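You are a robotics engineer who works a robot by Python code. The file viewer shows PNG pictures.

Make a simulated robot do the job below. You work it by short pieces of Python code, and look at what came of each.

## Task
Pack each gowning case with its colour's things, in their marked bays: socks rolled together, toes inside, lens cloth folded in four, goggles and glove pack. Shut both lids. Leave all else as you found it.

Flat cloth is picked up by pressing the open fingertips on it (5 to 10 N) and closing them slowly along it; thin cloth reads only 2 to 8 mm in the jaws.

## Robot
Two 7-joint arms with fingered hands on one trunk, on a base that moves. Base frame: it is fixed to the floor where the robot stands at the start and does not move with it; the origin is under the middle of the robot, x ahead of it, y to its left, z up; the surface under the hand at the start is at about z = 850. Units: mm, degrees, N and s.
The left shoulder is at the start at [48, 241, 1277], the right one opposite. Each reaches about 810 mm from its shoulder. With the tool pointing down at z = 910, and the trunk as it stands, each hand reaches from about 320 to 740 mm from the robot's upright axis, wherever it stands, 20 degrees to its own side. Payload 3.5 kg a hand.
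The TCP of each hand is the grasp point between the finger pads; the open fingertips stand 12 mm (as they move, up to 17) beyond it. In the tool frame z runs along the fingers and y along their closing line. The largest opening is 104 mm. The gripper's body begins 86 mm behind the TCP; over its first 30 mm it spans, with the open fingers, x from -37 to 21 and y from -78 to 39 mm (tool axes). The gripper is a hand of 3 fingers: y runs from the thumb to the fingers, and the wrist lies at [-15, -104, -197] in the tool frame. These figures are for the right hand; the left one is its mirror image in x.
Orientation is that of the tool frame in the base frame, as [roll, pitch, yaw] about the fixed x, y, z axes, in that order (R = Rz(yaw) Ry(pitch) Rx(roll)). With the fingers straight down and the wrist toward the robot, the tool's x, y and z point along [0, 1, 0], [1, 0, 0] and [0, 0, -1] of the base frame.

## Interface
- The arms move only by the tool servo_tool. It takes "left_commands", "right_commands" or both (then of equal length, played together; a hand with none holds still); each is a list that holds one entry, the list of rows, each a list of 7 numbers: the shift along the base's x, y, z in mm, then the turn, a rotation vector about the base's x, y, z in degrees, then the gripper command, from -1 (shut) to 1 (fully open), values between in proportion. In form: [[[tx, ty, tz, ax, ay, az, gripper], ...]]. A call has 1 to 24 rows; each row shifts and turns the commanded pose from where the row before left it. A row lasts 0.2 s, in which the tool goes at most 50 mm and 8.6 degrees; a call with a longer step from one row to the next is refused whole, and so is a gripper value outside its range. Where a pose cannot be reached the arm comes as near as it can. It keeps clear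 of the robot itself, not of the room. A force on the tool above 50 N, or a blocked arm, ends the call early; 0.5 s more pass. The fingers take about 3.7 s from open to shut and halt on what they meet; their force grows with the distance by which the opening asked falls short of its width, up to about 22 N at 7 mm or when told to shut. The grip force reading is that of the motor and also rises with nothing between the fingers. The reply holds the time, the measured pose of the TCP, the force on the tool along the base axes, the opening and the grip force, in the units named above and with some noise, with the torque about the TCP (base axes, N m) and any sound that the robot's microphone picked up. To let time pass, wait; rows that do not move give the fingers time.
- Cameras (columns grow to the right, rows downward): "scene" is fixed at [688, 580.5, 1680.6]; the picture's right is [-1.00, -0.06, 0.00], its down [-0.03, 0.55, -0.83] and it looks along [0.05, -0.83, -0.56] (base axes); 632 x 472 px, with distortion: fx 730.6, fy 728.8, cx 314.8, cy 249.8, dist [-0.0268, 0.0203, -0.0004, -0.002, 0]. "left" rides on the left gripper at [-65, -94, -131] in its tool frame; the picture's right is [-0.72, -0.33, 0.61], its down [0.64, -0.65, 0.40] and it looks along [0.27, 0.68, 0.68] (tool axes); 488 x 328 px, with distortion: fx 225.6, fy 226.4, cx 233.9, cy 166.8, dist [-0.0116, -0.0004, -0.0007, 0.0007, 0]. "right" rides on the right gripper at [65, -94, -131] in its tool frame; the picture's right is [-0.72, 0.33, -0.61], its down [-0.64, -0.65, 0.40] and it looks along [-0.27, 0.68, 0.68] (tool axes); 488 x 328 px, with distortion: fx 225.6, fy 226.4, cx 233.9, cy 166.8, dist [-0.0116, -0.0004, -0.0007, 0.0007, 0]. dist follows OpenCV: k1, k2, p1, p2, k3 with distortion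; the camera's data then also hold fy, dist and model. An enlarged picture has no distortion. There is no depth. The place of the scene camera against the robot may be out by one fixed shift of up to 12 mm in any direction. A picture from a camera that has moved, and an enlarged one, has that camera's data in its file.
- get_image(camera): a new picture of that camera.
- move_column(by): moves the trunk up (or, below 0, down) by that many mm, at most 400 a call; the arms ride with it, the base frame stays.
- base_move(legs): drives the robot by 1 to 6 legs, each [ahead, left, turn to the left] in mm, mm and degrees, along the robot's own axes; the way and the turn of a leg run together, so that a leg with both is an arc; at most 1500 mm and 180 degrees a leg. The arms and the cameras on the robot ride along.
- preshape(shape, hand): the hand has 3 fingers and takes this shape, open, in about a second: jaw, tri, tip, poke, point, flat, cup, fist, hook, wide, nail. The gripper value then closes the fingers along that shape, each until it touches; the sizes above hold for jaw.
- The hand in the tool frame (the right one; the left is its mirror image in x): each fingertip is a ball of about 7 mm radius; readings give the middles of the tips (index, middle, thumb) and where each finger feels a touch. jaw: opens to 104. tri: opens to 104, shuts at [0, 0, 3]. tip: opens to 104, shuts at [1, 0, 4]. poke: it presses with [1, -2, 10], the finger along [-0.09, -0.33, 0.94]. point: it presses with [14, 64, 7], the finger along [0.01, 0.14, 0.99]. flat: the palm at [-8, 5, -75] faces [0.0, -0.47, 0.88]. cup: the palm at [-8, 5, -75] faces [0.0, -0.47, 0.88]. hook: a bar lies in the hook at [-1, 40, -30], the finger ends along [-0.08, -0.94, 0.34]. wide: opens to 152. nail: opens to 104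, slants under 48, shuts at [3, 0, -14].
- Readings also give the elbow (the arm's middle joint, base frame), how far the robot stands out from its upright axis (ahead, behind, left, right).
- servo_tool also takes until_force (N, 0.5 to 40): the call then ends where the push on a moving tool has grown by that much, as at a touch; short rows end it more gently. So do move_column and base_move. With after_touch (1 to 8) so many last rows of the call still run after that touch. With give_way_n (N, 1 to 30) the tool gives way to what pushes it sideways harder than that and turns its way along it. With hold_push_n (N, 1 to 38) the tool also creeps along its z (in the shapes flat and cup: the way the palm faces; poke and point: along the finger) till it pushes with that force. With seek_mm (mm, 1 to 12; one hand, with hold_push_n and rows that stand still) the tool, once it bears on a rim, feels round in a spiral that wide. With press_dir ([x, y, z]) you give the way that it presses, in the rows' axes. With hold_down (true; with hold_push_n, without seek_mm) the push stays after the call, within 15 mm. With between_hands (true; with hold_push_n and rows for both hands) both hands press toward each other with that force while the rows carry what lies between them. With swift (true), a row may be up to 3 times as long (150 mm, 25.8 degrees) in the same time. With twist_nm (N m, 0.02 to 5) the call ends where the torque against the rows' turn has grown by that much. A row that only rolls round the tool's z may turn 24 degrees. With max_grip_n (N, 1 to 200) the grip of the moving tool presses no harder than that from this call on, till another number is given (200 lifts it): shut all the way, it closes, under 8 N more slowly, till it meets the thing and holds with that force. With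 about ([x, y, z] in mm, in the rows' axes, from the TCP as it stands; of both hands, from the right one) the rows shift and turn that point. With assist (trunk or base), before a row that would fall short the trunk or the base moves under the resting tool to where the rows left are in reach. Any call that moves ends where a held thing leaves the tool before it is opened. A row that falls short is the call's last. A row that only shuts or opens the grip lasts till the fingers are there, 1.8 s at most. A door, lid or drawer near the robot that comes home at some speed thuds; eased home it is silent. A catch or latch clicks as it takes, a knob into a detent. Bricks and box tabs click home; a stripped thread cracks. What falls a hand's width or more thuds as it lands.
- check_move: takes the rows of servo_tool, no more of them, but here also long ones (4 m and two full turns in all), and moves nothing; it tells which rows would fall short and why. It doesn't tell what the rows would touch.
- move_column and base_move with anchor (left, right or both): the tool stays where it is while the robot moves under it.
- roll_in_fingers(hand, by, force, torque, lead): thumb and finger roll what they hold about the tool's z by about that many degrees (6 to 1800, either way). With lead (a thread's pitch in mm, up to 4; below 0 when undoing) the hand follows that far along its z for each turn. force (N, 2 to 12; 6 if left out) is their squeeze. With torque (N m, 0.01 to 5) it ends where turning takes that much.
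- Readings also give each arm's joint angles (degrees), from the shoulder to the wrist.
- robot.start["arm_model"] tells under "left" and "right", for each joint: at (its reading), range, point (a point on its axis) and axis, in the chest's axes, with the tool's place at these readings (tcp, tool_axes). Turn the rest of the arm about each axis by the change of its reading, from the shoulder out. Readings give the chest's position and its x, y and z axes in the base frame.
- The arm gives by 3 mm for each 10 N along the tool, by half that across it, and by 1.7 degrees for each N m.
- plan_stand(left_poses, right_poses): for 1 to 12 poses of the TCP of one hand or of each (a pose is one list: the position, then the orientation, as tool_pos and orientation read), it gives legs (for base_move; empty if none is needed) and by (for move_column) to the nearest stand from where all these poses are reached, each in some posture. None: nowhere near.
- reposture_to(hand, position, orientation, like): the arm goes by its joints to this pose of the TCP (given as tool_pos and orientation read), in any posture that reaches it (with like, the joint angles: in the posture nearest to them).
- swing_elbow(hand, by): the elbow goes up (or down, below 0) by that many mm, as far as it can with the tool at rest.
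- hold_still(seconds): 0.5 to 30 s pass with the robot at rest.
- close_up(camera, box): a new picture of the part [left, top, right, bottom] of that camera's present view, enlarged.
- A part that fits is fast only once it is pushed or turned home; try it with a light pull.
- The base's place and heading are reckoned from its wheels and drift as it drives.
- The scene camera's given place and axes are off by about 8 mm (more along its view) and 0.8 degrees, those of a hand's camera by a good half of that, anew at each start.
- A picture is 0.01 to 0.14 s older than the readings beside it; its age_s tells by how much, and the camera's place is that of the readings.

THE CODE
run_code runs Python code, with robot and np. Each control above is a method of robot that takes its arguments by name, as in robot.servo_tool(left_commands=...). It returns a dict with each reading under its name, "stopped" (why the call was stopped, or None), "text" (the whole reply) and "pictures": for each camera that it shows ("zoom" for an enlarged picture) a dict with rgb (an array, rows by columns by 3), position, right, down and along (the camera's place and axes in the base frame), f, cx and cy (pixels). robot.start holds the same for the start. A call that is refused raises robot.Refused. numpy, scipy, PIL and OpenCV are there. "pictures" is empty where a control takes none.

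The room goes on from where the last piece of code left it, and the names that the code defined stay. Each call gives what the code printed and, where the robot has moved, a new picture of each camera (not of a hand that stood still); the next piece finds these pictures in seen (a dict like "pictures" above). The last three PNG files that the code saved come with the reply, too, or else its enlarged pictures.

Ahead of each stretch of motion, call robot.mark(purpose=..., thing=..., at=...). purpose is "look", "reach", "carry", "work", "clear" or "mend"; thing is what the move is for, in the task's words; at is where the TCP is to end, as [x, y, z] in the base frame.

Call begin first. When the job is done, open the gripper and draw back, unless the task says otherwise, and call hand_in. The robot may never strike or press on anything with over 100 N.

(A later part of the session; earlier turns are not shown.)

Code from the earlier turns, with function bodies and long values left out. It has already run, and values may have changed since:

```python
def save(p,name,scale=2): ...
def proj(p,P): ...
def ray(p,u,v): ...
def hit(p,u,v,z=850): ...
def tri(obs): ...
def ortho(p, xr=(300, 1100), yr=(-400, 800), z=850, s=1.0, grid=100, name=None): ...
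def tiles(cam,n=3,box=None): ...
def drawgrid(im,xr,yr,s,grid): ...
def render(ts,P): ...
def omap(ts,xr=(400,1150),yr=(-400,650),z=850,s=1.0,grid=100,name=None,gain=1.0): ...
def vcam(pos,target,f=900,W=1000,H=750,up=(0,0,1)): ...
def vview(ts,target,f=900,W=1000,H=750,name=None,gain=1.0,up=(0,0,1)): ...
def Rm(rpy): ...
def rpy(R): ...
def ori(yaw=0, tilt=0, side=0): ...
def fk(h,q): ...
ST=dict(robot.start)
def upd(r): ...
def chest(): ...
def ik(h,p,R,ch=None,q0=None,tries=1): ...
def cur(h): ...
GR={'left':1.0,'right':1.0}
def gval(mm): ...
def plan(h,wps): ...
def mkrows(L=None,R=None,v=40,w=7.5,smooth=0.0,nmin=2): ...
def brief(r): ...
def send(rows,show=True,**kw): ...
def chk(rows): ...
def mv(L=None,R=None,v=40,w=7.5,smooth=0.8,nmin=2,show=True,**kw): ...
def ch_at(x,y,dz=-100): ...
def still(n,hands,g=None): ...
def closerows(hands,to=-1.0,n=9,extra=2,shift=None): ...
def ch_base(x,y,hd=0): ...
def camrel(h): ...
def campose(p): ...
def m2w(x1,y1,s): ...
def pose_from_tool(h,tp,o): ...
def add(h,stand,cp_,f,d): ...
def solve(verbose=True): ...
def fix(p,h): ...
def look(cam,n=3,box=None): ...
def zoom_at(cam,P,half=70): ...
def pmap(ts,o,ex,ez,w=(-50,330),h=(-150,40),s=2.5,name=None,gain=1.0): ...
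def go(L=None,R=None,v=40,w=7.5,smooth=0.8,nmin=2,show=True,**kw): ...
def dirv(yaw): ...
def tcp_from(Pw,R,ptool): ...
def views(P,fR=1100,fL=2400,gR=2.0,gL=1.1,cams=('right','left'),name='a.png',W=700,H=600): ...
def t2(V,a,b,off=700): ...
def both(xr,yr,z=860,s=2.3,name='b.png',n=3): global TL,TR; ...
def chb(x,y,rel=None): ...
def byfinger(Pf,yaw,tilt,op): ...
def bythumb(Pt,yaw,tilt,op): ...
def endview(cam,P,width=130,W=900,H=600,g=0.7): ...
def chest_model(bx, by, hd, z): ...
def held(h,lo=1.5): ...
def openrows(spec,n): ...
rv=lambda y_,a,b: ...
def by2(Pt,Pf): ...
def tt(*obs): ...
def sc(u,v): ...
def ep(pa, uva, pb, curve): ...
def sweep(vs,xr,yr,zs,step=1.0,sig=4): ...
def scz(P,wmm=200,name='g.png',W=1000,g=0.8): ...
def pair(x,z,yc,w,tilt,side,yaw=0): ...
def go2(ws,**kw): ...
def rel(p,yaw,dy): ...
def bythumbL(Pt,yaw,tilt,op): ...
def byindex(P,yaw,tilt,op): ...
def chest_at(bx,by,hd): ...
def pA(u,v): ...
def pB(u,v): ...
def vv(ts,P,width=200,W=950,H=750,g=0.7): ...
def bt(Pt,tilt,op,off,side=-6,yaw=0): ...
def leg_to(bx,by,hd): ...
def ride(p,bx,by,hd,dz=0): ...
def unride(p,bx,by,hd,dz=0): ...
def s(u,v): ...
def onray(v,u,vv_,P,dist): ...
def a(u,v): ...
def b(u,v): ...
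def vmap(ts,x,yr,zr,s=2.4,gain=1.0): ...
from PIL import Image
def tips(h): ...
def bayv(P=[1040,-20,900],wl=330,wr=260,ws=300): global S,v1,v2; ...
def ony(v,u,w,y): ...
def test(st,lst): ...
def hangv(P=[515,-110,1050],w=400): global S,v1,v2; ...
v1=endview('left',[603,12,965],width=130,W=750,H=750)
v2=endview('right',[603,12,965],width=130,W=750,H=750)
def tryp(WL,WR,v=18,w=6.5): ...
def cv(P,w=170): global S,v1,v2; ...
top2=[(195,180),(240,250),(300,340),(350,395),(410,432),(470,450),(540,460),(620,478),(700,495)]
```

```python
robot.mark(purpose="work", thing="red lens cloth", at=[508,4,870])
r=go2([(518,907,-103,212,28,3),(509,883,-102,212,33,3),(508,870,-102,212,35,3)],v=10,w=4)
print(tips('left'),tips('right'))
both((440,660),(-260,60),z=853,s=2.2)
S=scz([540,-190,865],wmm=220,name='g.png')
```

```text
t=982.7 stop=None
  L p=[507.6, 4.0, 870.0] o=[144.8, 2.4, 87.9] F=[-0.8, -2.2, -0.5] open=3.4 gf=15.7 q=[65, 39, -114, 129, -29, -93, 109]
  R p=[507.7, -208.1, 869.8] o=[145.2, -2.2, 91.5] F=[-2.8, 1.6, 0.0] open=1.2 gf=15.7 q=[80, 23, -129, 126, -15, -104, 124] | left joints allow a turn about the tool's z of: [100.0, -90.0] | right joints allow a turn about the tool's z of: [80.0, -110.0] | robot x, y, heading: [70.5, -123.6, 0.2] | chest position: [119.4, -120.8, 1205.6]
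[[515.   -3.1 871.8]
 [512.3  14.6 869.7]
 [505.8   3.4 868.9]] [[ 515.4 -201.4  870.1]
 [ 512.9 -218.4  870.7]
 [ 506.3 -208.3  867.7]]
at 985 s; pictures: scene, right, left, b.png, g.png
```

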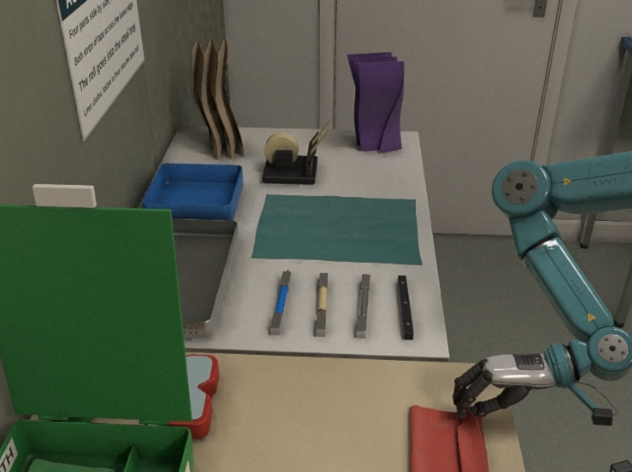

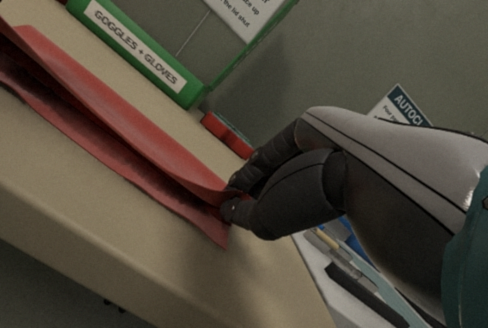

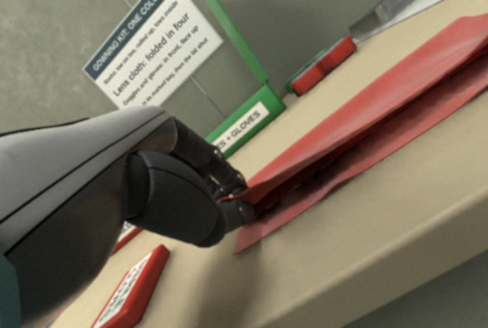

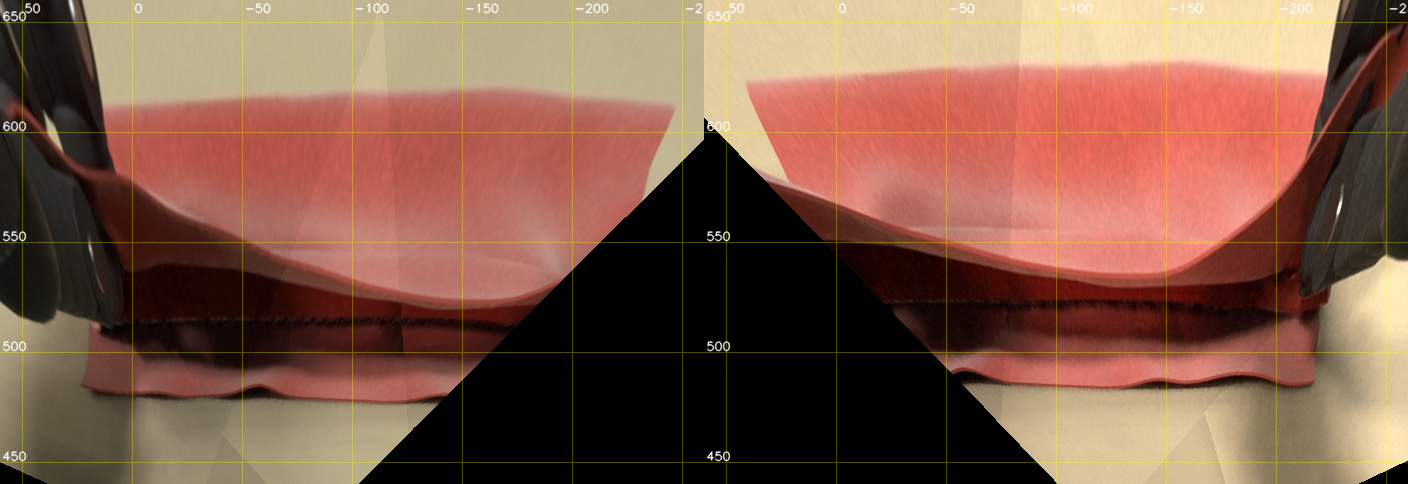

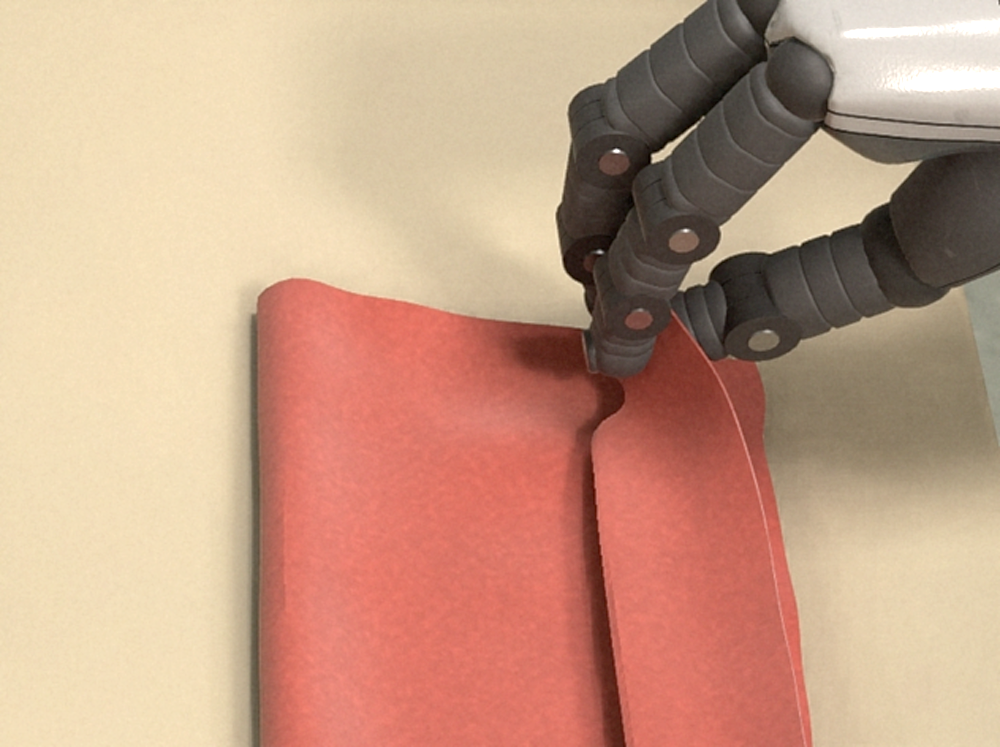

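```python
print('fold',hit(S,258,320,857).round(),hit(S,262,700,857).round(),'free edge',hit(S,764,400,852).round(),hit(S,800,620,852).round(),'pleat',hit(S,597,480,868).round(),'top edge',hit(S,770,550,868).round())
vs=views([530,-100,862],W=750,H=600)
```

```text
fold [ 590. -215.  857.] [ 594. -110.  857.] free edge [ 480. -203.  852.] [ 481. -142.  852.] pleat [ 522. -163.  868.] top edge [ 489. -146.  868.]
at 989 s; pictures: a.png
```

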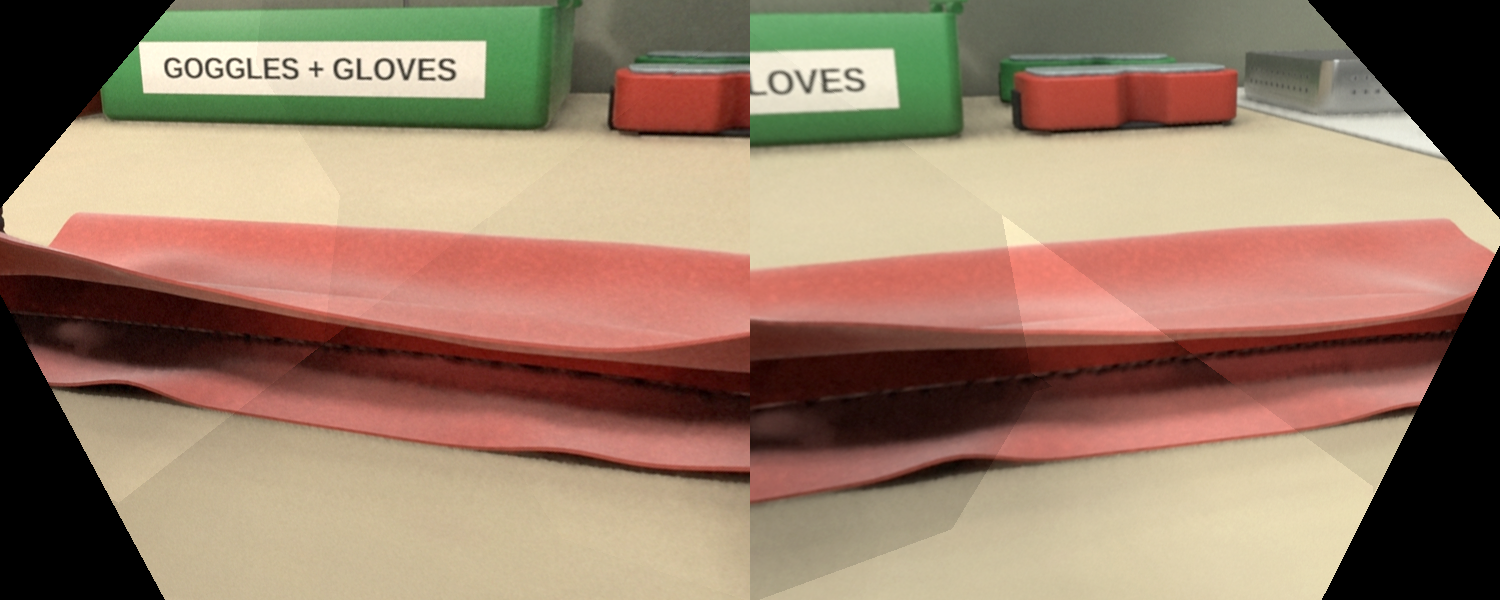

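```python
robot.mark(purpose="mend", thing="red lens cloth", at=[503,4,870])
r=go2([(532,910,-102,212,28,3),(578,940,-103,212,22,3),(615,935,-103,212,22,3)],v=14,w=4,show=False)
r=go2([(582,922,-103,212,26,3),(547,900,-102,212,31,3),(519,881,-101,212,35,3),(503,870,-101,212,37,3)],v=10,w=4)
both((440,660),(-260,60),z=853,s=2.2)
S=scz([540,-190,865],wmm=220,name='g.png')
```

```text
t=995.1 stop=None
  L p=[502.2, 4.3, 869.5] o=[143.3, 2.0, 88.2] F=[-0.6, -1.4, -0.9] open=3.3 gf=16.0 q=[63, 39, -114, 129, -32, -95, 108]
  R p=[503.0, -207.3, 870.5] o=[142.9, -2.6, 91.9] F=[-2.1, 1.9, -0.2] open=1.2 gf=16.2 q=[71, 28, -121, 126, -25, -103, 115] | left joints allow a turn about the tool's z of: [110.0, -90.0] | right joints allow a turn about the tool's z of: [90.0, -120.0] | robot x, y, heading: [70.5, -123.6, 0.2] | chest position: [119.5, -120.9, 1205.0]
at 997 s; pictures: scene, right, left, b.png, g.png
```

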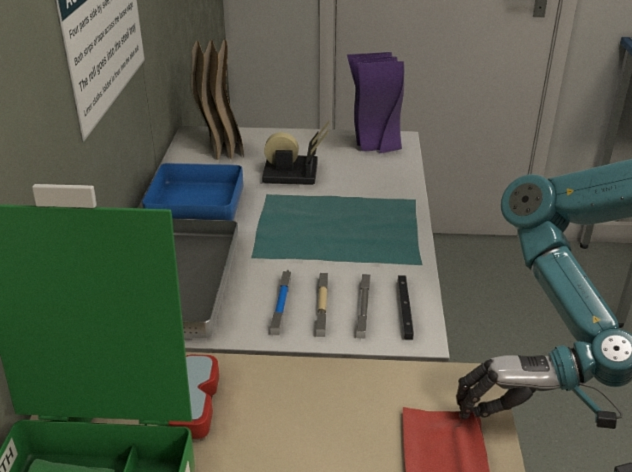

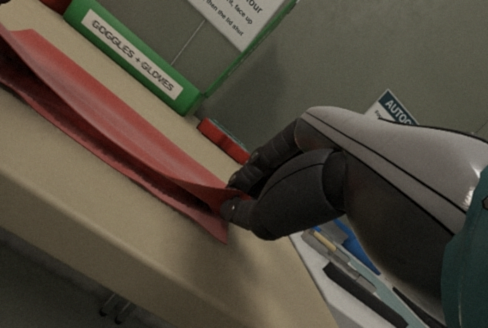

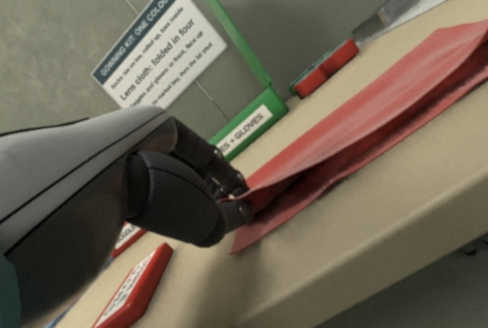

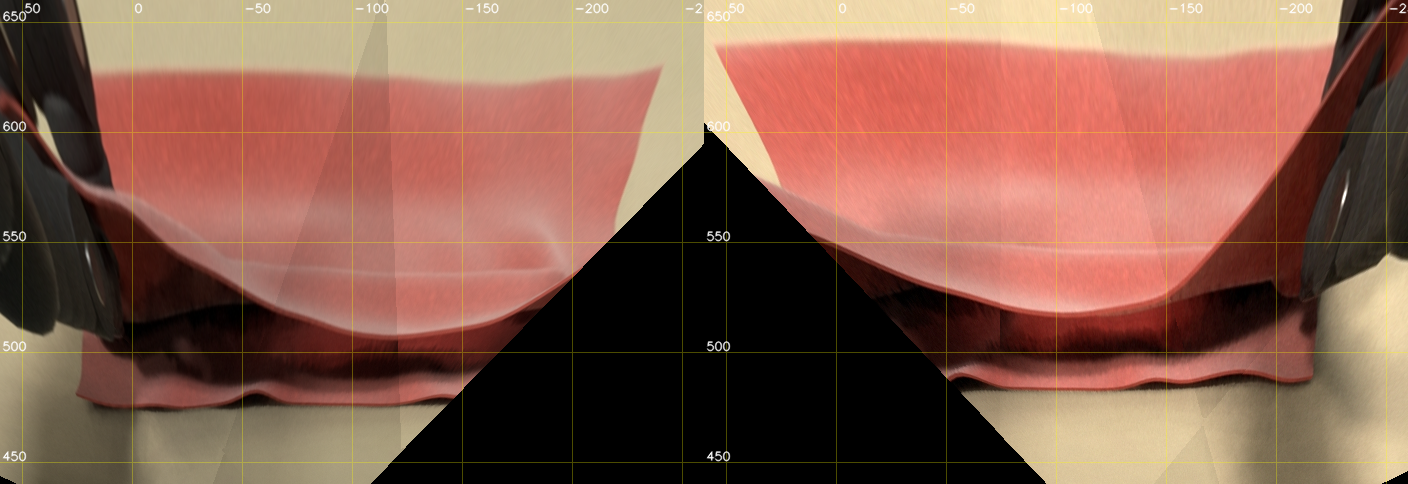

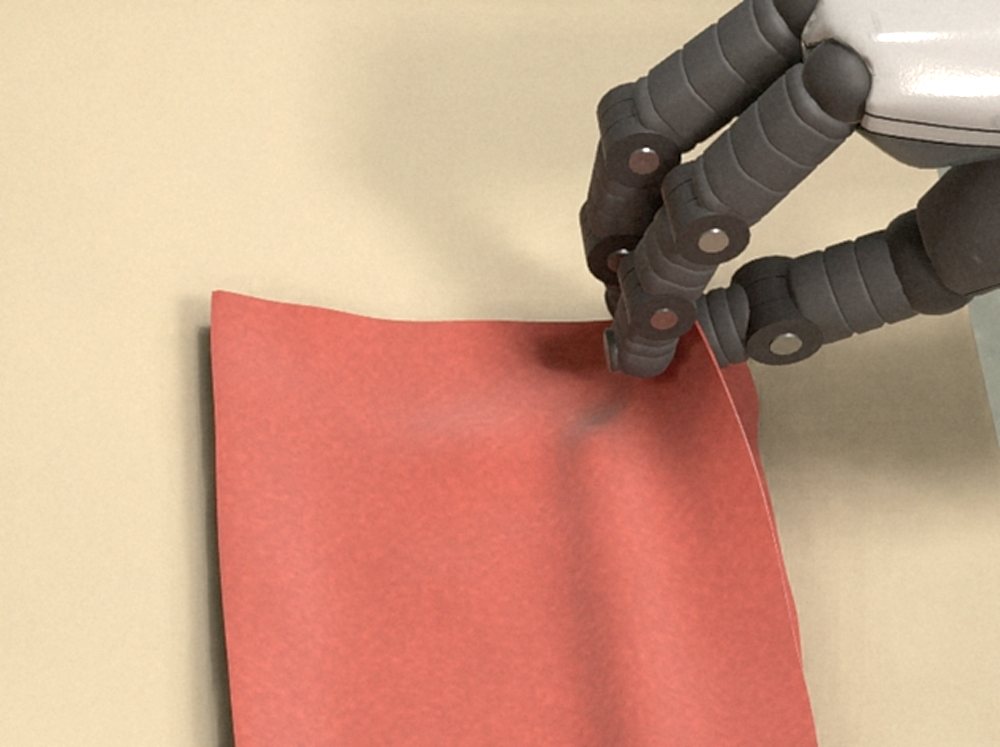

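```python
print('fold',hit(S,213,320,857).round(),hit(S,232,700,857).round())
pl,_=cur('left'); pr,_=cur('right')
robot.mark(purpose="clear", thing="red lens cloth", at=[482,8,894])
GR['left']=gval(2);GR['right']=gval(1)
r=go(L=rel(pl,0,4),R=rel(pr,0,-4),v=10,w=6)
both((440,660),(-260,60),z=853,s=2.2)
S=scz([540,-190,865],wmm=220,name='g.png')
```

```text
fold [ 600. -215.  857.] [ 601. -110.  857.]
t=999.5 stop=None
  L p=[480.5, 7.8, 894.9] o=[175.7, 0.4, 90.1] F=[0.2, -1.2, -0.6] open=26.6 gf=0.1 q=[76, 42, -97, 136, 22, -91, 96]
  R p=[481.8, -211.6, 894.2] o=[176.0, 0.2, 90.0] F=[-0.6, -0.2, -0.8] open=26.8 gf=0.1 q=[79, 33, -100, 132, 25, -94, 101] | left joints allow a turn about the tool's z of: [70.0, -70.0] | right joints allow a turn about the tool's z of: [70.0, -70.0] | robot x, y, heading: [70.5, -123.6, 0.2] | chest position: [119.4, -120.9, 1205.5]
at 1000 s; pictures: scene, right, left, b.png, g.png
```

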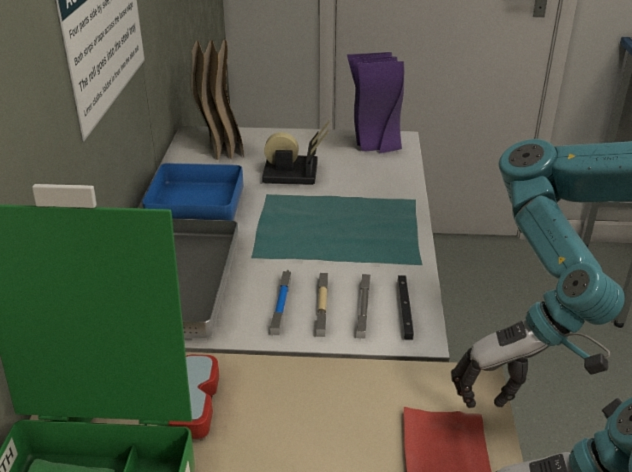

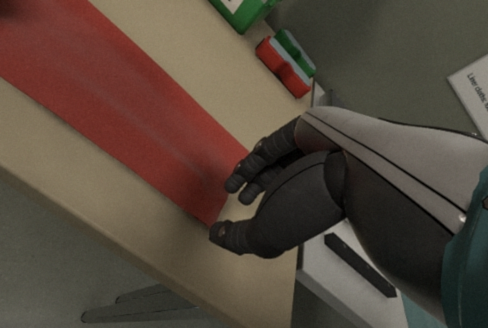

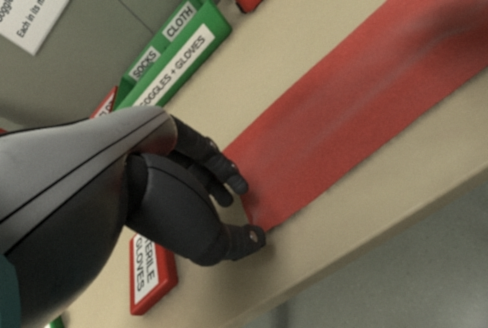

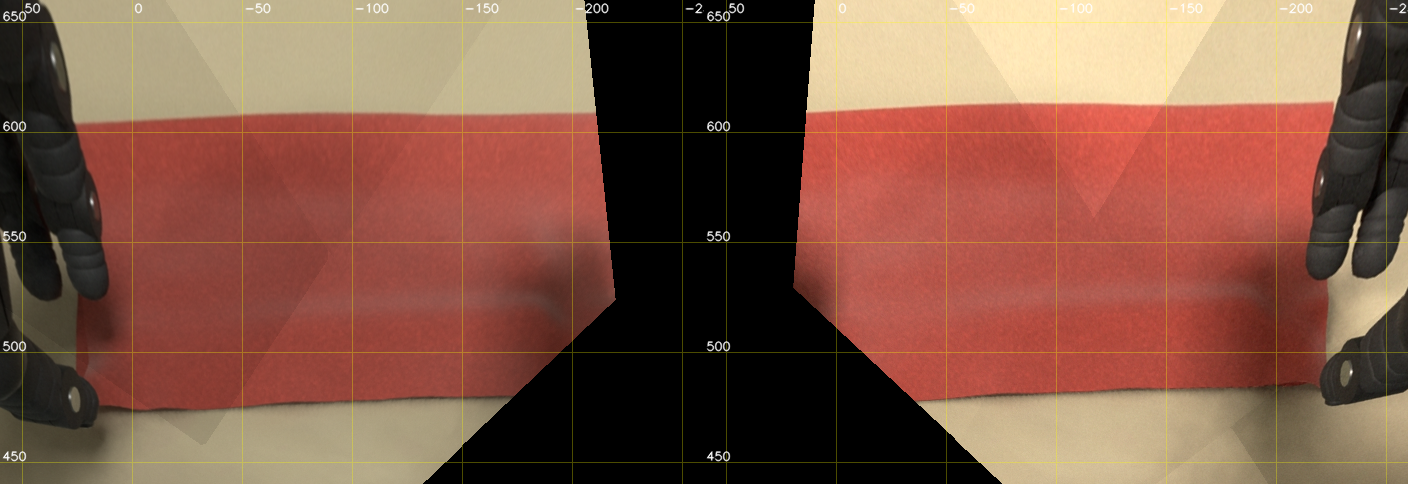

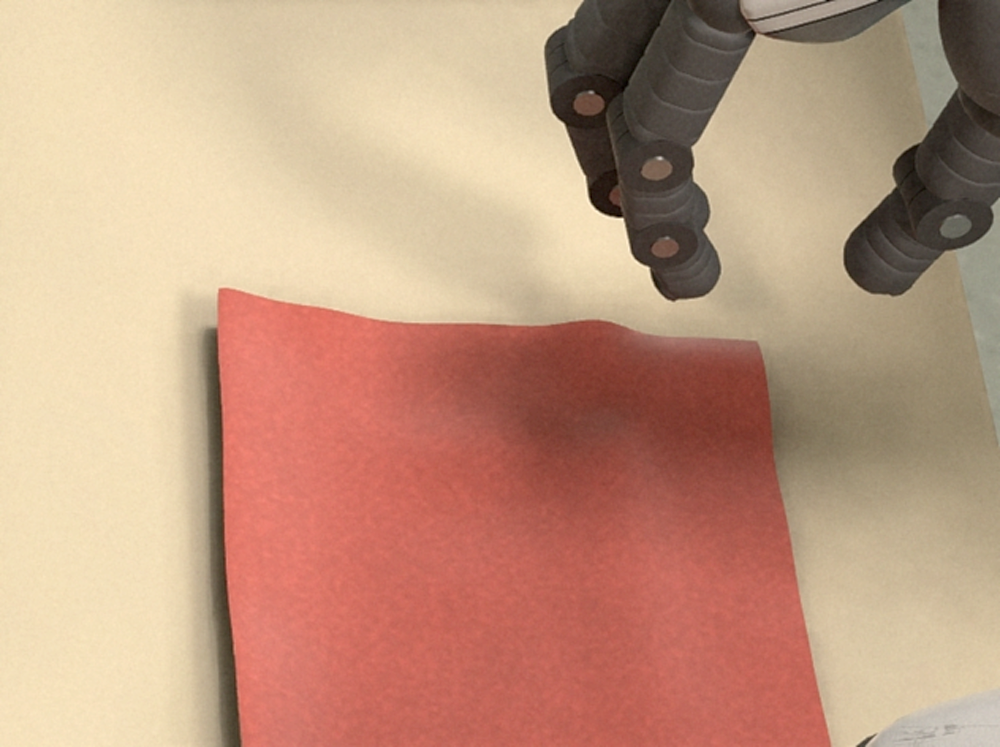

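```python
robot.mark(purpose="reach", thing="red lens cloth", at=[541,-99,868])
WL=[(np.array([505,-35,915.]),ori(-40,2),60),(np.array([538,-94,900.]),ori(-85,0),96),(np.array([541,-99,868.]),ori(-88.5,0),100)]
WR=[(np.array([470,-255,930.]),ori(20,10),27),(np.array([500,-300,955.]),ori(42,20),27),(np.array([505,-312,960.]),ori(48,24),27)]
r=go(L=WL,R=WR,v=20,w=7)
print(tips('left'))
both((420,680),(-260,60),z=853,s=2.0)
```

```text
t=1003.0 stop=None
  L p=[541.6, -98.8, 868.1] o=[179.8, -0.2, 1.5] F=[0.6, -0.5, -0.9] open=100.3 gf=0.0 q=[87, 27, -101, 90, 102, -41, -36]
  R p=[505.4, -311.9, 959.7] o=[155.9, 0.2, 138.0] F=[-1.3, 2.2, -0.9] open=26.8 gf=0.0 q=[100, 78, -118, 130, 41, -12, 35] | left joints allow a turn about the tool's z of: [130.0, -10.0] | right joints allow a turn about the tool's z of: [40.0, 0.0] | robot x, y, heading: [70.5, -123.6, 0.2] | chest position: [119.5, -120.8, 1205.2]
[[ 537.1 -155.7  865.4]
 [ 554.1 -155.6  863.7]
 [ 539.8  -41.1  866.2]]
at 1003 s; pictures: scene, right, left, b.png
```

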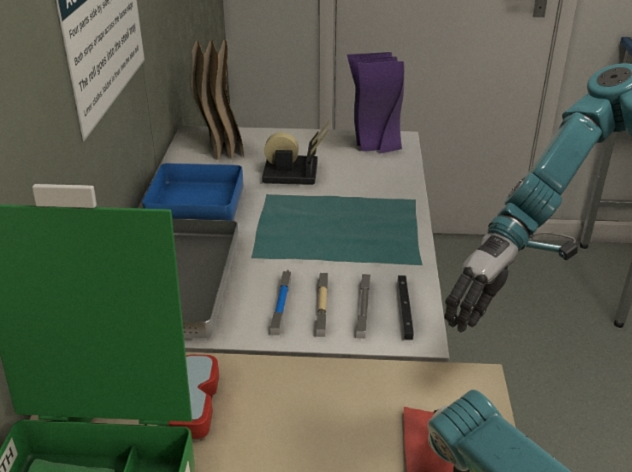

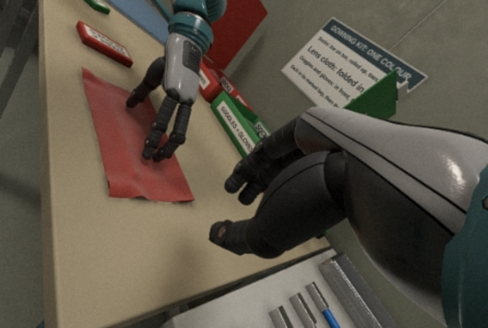

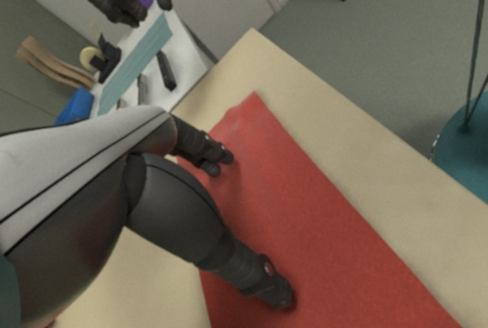

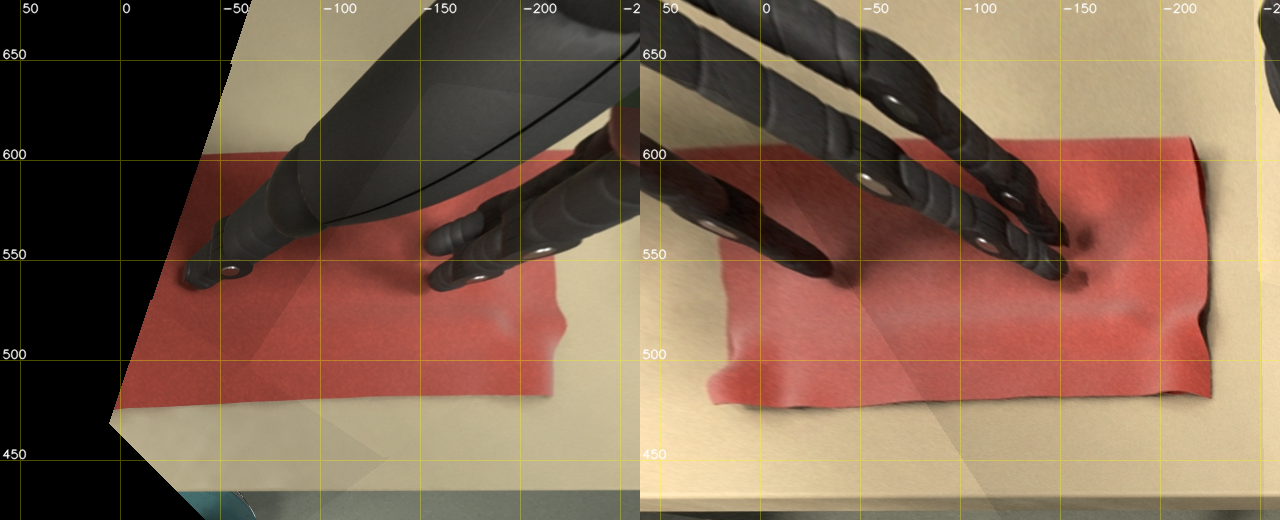

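```python
robot.mark(purpose="work", thing="red lens cloth", at=[532,-85,862])
r=send(still(5,['left']),hold_push_n=5)
p,R=cur('left'); z=p[2]; print(tips('left'))
WL=[(np.array([556,-94,z]),ori(-50,0),None),(np.array([554,-89,z]),ori(-15,0),None),(np.array([546,-86,z]),ori(-2,0),None),(np.array([532,-85,z]),ori(0,0),None)]
r=go(L=WL,v=8,w=5,hold_push_n=5)
print(tips('left'))
both((380,680),(-200,30),z=853,s=2.3)
v2=endview('right',[430,-85,848],width=220,W=1100,H=700); Image.fromarray(v2['rgb']).save('a.png')
```

```text
t=1004.2 stop=None
  L p=[541.8, -99.0, 861.4] o=[179.5, -0.5, 1.6] F=[0.4, -0.4, 5.5] open=99.5 gf=0.1 q=[86, 27, -101, 89, 101, -40, -36]
  R p=[505.1, -311.7, 959.9] o=[156.0, 0.2, 137.9] F=[-1.6, 2.3, -0.5] open=26.8 gf=0.2 q=[101, 78, -118, 130, 41, -12, 35] | left_mean force: [0.38, -0.59, 1.41] | right_mean force: [-1.55, 2.16, -0.7] | left joints allow a turn about the tool's z of: [130.0, -10.0] | robot x, y, heading: [70.5, -123.6, 0.2] | chest position: [119.0, -120.7, 1205.4]
[[ 537.4 -156.   858.9]
 [ 554.4 -155.8  857.4]
 [ 539.9  -41.3  859.2]]
t=1008.8 stop=None
  L p=[533.7, -85.6, 861.7] o=[179.7, 0.1, 90.1] F=[1.6, -0.7, 7.3] open=101.4 gf=0.0 q=[74, 22, -93, 111, 28, -87, 92]
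  R p=[505.2, -311.9, 960.0] o=[156.0, 0.2, 137.9] F=[-1.6, 2.3, -0.8] open=26.8 gf=0.1 q=[101, 78, -118, 130, 41, -12, 35] | left joints allow a turn about the tool's z of: [70.0, -100.0] | robot x, y, heading: [70.5, -123.6, 0.2] | chest position: [119.1, -120.9, 1205.3]
[[590.5 -91.5 859.1]
 [591.5 -73.4 858.8]
 [476.  -86.  859.7]]
at 1009 s; pictures: scene, left, b.png, a.png
```

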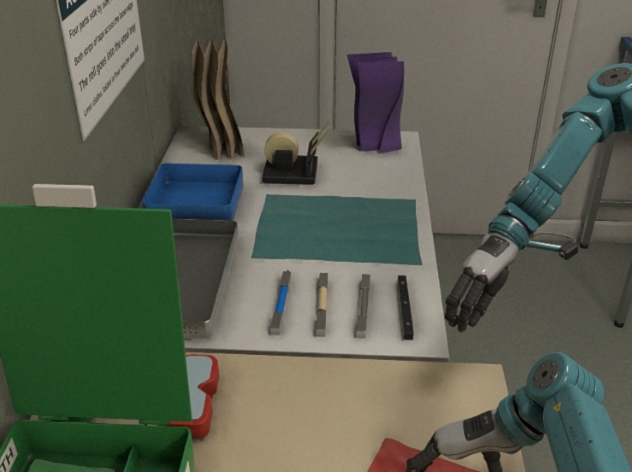

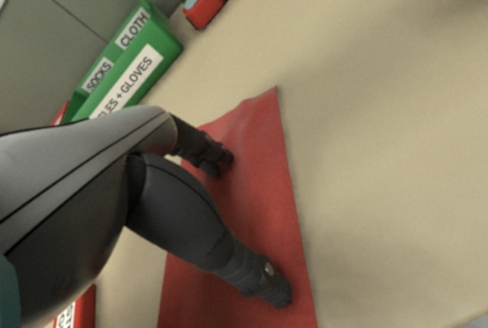

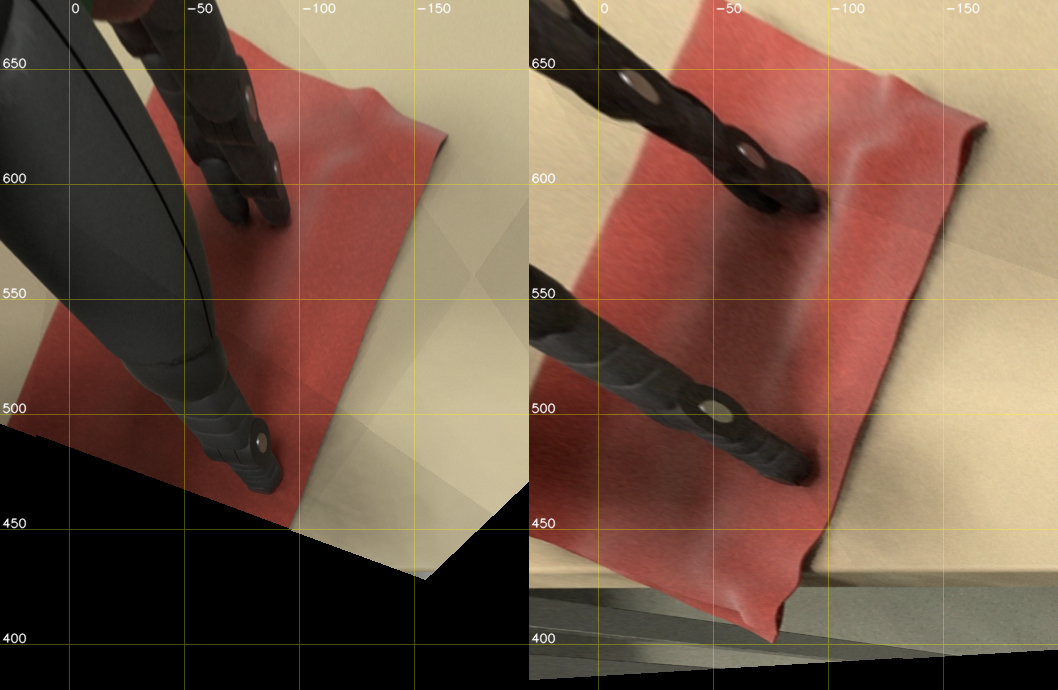

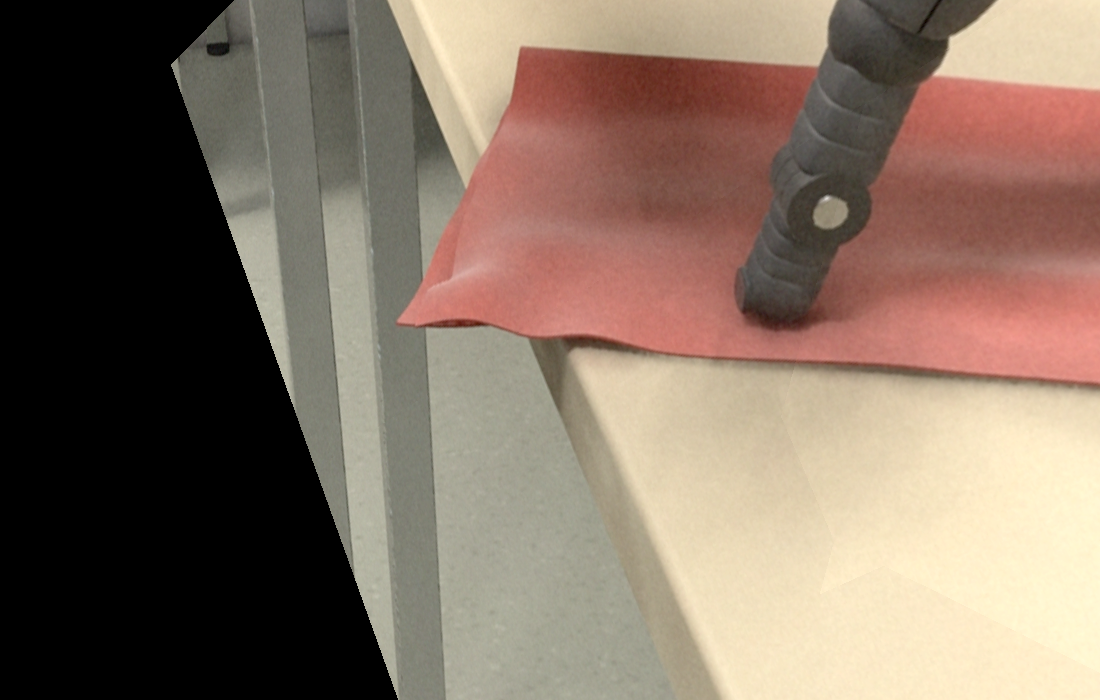

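```python
print(ST['left_moment'],ST['left_force'],r.get('left_touch'))
```

```text
[0.23, -0.39, 0.06] [1.6, -0.7, 7.3] None
at 1009 s; pictures: none, as the robot has not moved
```

```python
p,R=cur('left')
r=go(L=[(p,ori(1,1.6),None)],v=8,w=1,hold_push_n=6); print(ST['left_moment'],tips('left'))
```

```text
t=1009.9 stop=None
  L p=[532.8, -85.2, 861.4] o=[179.0, 0.2, 90.7] F=[1.7, -1.1, 5.4] open=95.8 gf=0.1 q=[73, 22, -93, 111, 27, -88, 93]
  R p=[505.2, -311.9, 959.9] o=[156.0, 0.2, 137.9] F=[-1.6, 2.2, -0.6] open=26.8 gf=0.1 q=[101, 78, -118, 130, 41, -12, 35] | left joints allow a turn about the tool's z of: [70.0, -100.0] | robot x, y, heading: [70.5, -123.6, 0.2] | chest position: [119.1, -120.9, 1205.3]
[0.18, -0.03, 0.04] [[589.7 -90.5 859.5]
 [588.1 -73.4 858.1]
 [475.  -84.  858.8]]
at 1010 s; pictures: scene, left
```

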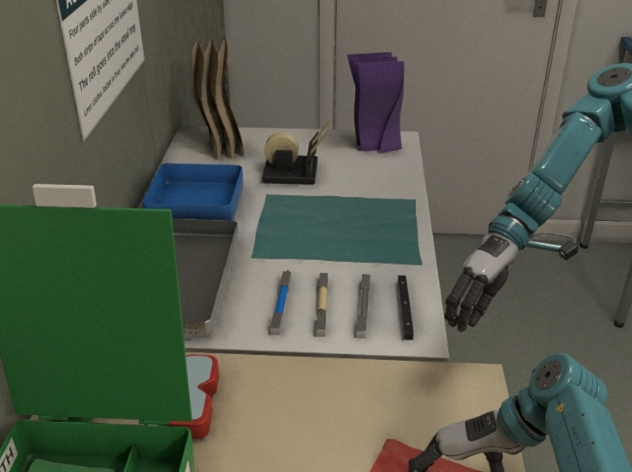

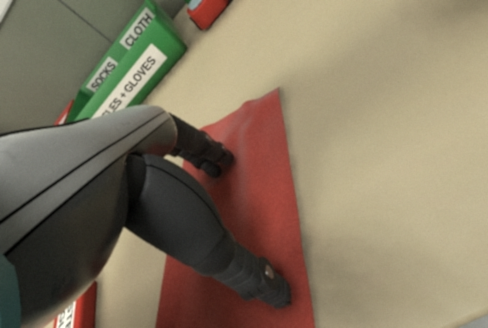

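```python
g=GR['left']
r=send({'left':[[0,-1,0,0,0,a,g] for a in (2,4,5,5,4,2)]},hold_push_n=6); print(ST['left_moment'],tips('left'))
both((380,680),(-200,30),z=853,s=2.3)
v2=endview('right',[430,-75,848],width=220,W=1100,H=700); Image.fromarray(v2['rgb']).save('a.png')
```

```text
t=1011.6 stop=None
  L p=[532.5, -90.9, 861.4] o=[179.1, 0.1, 112.8] F=[1.2, -0.8, 5.9] open=94.6 gf=0.1 q=[69, 13, -89, 104, 26, -105, 108]
  R p=[505.2, -312.0, 959.9] o=[156.0, 0.2, 137.9] F=[-1.5, 2.2, -0.5] open=26.8 gf=0.1 q=[101, 78, -118, 130, 41, -12, 35] | left joints allow a turn about the tool's z of: [90.0, -80.0] | robot x, y, heading: [70.5, -123.6, 0.2] | chest position: [119.1, -121.0, 1205.3]
[0.18, -0.05, -0.02] [[ 587.2  -74.4  859.4]
 [ 581.6  -59.   858.5]
 [ 481.1 -114.1  858.3]]
at 1012 s; pictures: scene, left, b.png, a.png
```

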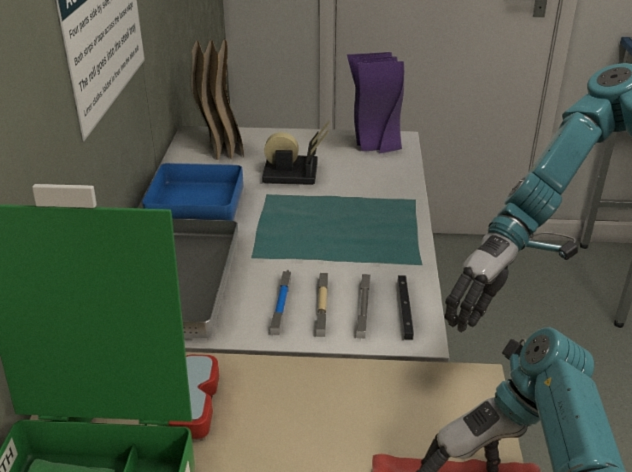

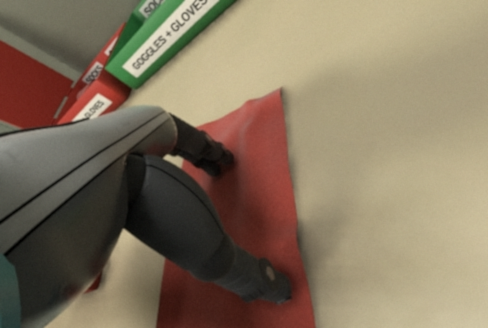

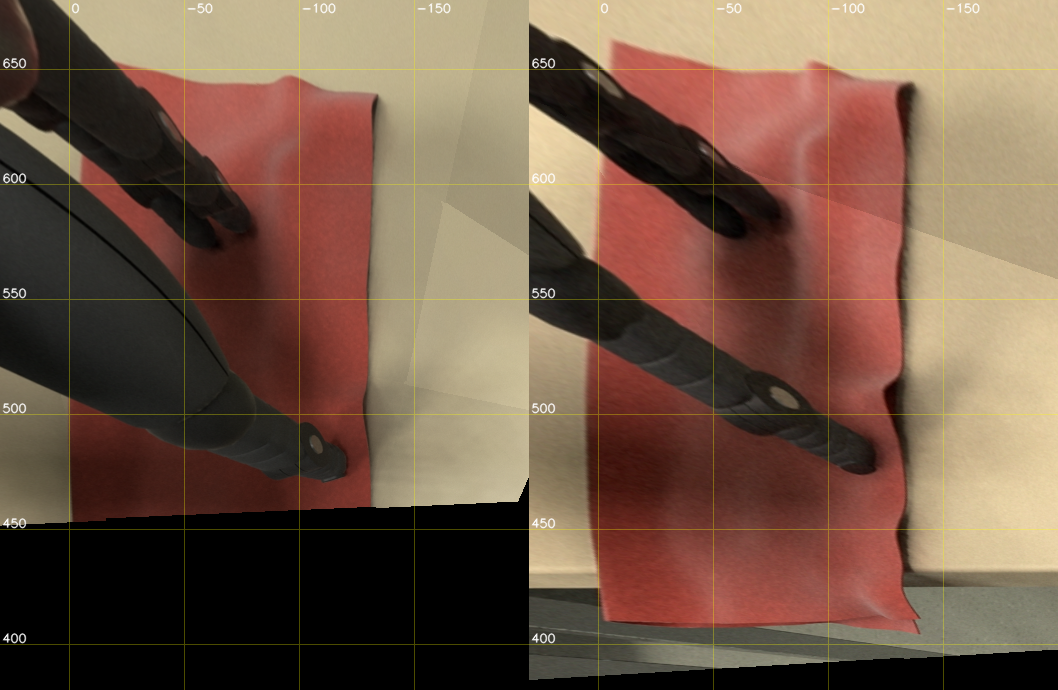

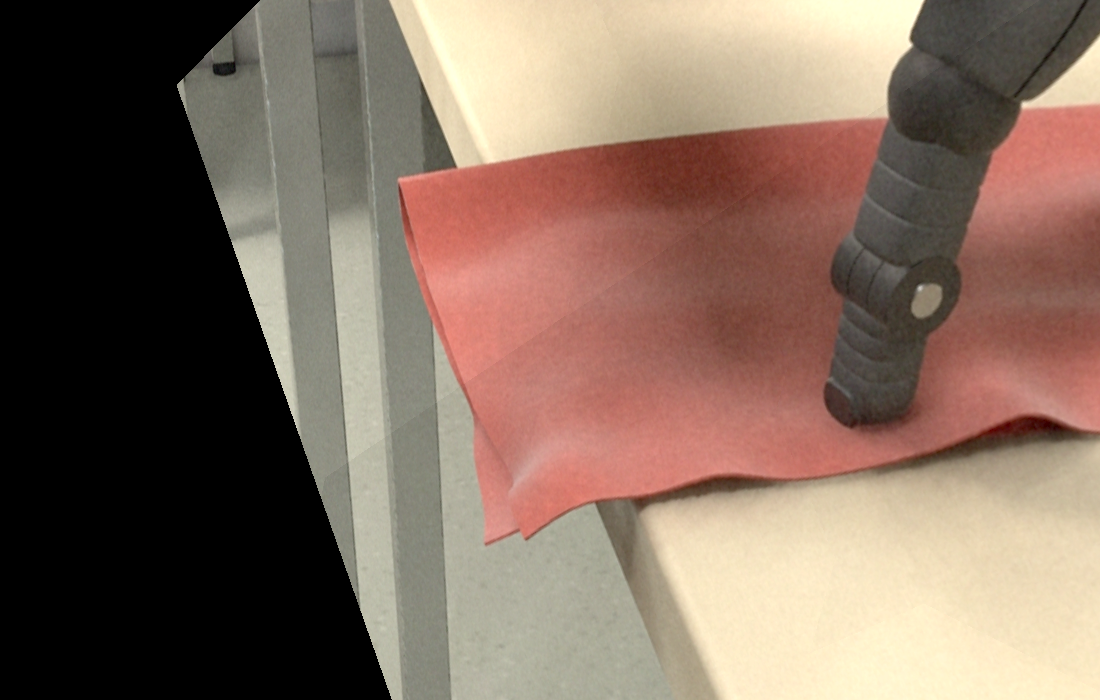

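```python
r=send({'left':[[-2.5,0,0,0,0,0,g]]*2},hold_push_n=6,show=False)
robot.mark(purpose="reach", thing="red lens cloth", at=[378,-78,905])
r=go(L=[(np.array([527,-90,880.]),ori(21,2),94),(np.array([526,-80,915.]),ori(8,14),70)],v=15,w=5,show=False)
r=upd(robot.base_move(legs=[leg_to(-77,-121,0)])); brief(r)
p,R=cur('left')
W=[(np.array([378,-78,890.]),ori(0,45),52),(np.array([376,-78,850.]),ori(-2,74),46)]
r=go(L=W,v=18,w=7)
vs=views([415,-72,848],W=750,H=600)
```

```text
t=1016.0 stop=None
  L p=[375.3, -78.6, 912.3] o=[166.3, -0.4, 97.5] F=[-0.4, -0.9, -0.4] open=70.8 gf=0.0 q=[75, 19, -95, 120, 16, -105, 102]
  R p=[355.5, -311.0, 960.1] o=[156.0, 0.2, 137.7] F=[-1.4, 1.3, -0.3] open=26.8 gf=0.0 q=[101, 78, -118, 130, 41, -12, 35] | robot x, y, heading: [-70.9, -115.4, 0.1] | chest position: [-29.8, -118.4, 1205.3]
t=1018.3 stop=None
  L p=[375.8, -78.6, 850.0] o=[105.8, -0.1, 88.1] F=[-1.4, -3.7, -1.0] open=46.2 gf=0.0 q=[50, 13, -119, 84, -66, -108, 118]
  R p=[355.3, -310.9, 959.8] o=[156.0, 0.1, 137.8] F=[-1.3, 1.7, -0.3] open=26.8 gf=0.0 q=[101, 78, -118, 131, 41, -12, 35] | left joints allow a turn about the tool's z of: [270.0, -90.0] | robot x, y, heading: [-75.1, -117.5, -0.1] | chest position: [-29.8, -118.4, 1205.0]
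at 1018 s; pictures: scene, right, left, a.png
```

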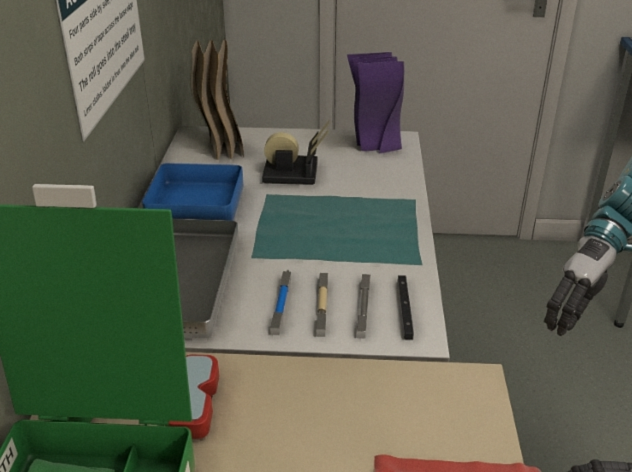

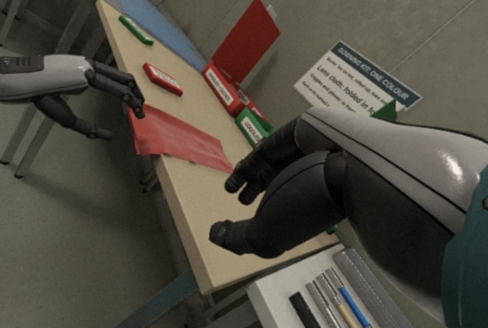

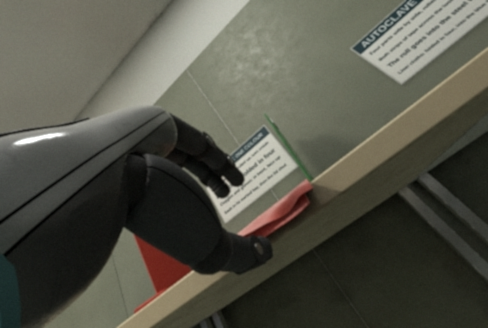

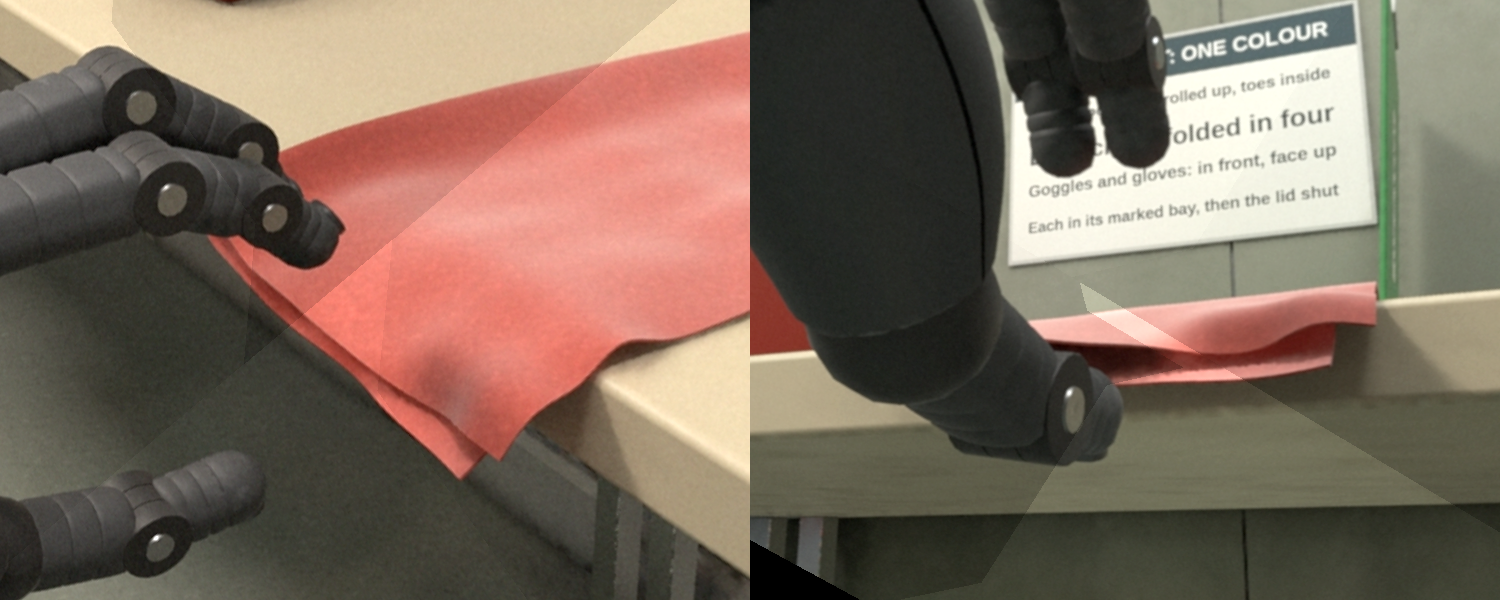

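```python
vr,vl=vs['right'],vs['left']
print('top corner',tt((vr,500,461),(vl,626,325)))
print('bot corner',tt((vr,461,478),(vl,580,364)))
for uv in [(500,372),(430,381),(375,385)]:
    print('bot edge',ep(vl,uv,vr,[(461,478),(400,420),(350,370),(290,322),(240,280),(210,240)]))
print('table edge',hit(vr,600,375,850).round(),hit(vr,745,485,850).round(),hit(vr,40,20,850).round())
print(tips('left'), tt((vr,228,485),(vl,335,410)))
```

```text
top corner ([408.9, -126.8, 836.7], array([0.2, 0.2]))
bot corner ([405.8, -117.7, 828.8], array([0.3, 0.3]))
bot edge (array([ 407.5, -101.3,  828.5]), np.float64(0.07))
bot edge (array([409.6, -86. , 827.9]), np.float64(0.0))
bot edge (array([411. , -73.3, 827.9]), np.float64(0.04))
table edge [ 433. -129.  850.] [ 429. -175.  850.] [431. 141. 850.]
[[387.9 -85.2 878. ]
 [389.1 -68.5 877.4]
 [369.7 -77.7 819.1]] ([371.8, -78.7, 817.4], array([0.4, 0.4]))
at 1018 s; pictures: none, as the robot has not moved
```

```python
robot.mark(purpose="reach", thing="red lens cloth", at=[422,-76,862])
W=[bythumb(np.array([400,-76,814.]),0,76,48),bythumb(np.array([423,-76,816.]),0,77,48),bythumb(np.array([416,-76,829.]),0,78,42),bythumb(np.array([414,-76,839.]),0,78,34),bythumb(np.array([420,-76,844.]),0,78,26)]
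r=go(L=W,v=8,w=3,smooth=0.4)
print(tips('left'))
vs=views([415,-75,850],W=750,H=600)
```

```text
t=1021.0 stop=None
  L p=[421.1, -75.7, 864.3] o=[102.4, 0.1, 90.0] F=[-1.3, -3.3, -1.9] open=30.0 gf=0.1 q=[45, 14, -104, 77, -75, -97, 119]
  R p=[355.2, -311.0, 959.8] o=[156.0, 0.2, 137.7] F=[-0.9, 1.7, 0.1] open=26.8 gf=0.1 q=[100, 78, -118, 130, 41, -12, 35] | left joints allow a turn about the tool's z of: [270.0, -80.0] | robot x, y, heading: [-75.1, -117.5, -0.1] | chest position: [-30.1, -118.4, 1205.7]
[[429.4 -82.2 882.6]
 [430.  -64.7 883.1]
 [419.1 -75.8 843.4]]
at 1021 s; pictures: scene, left, a.png
```

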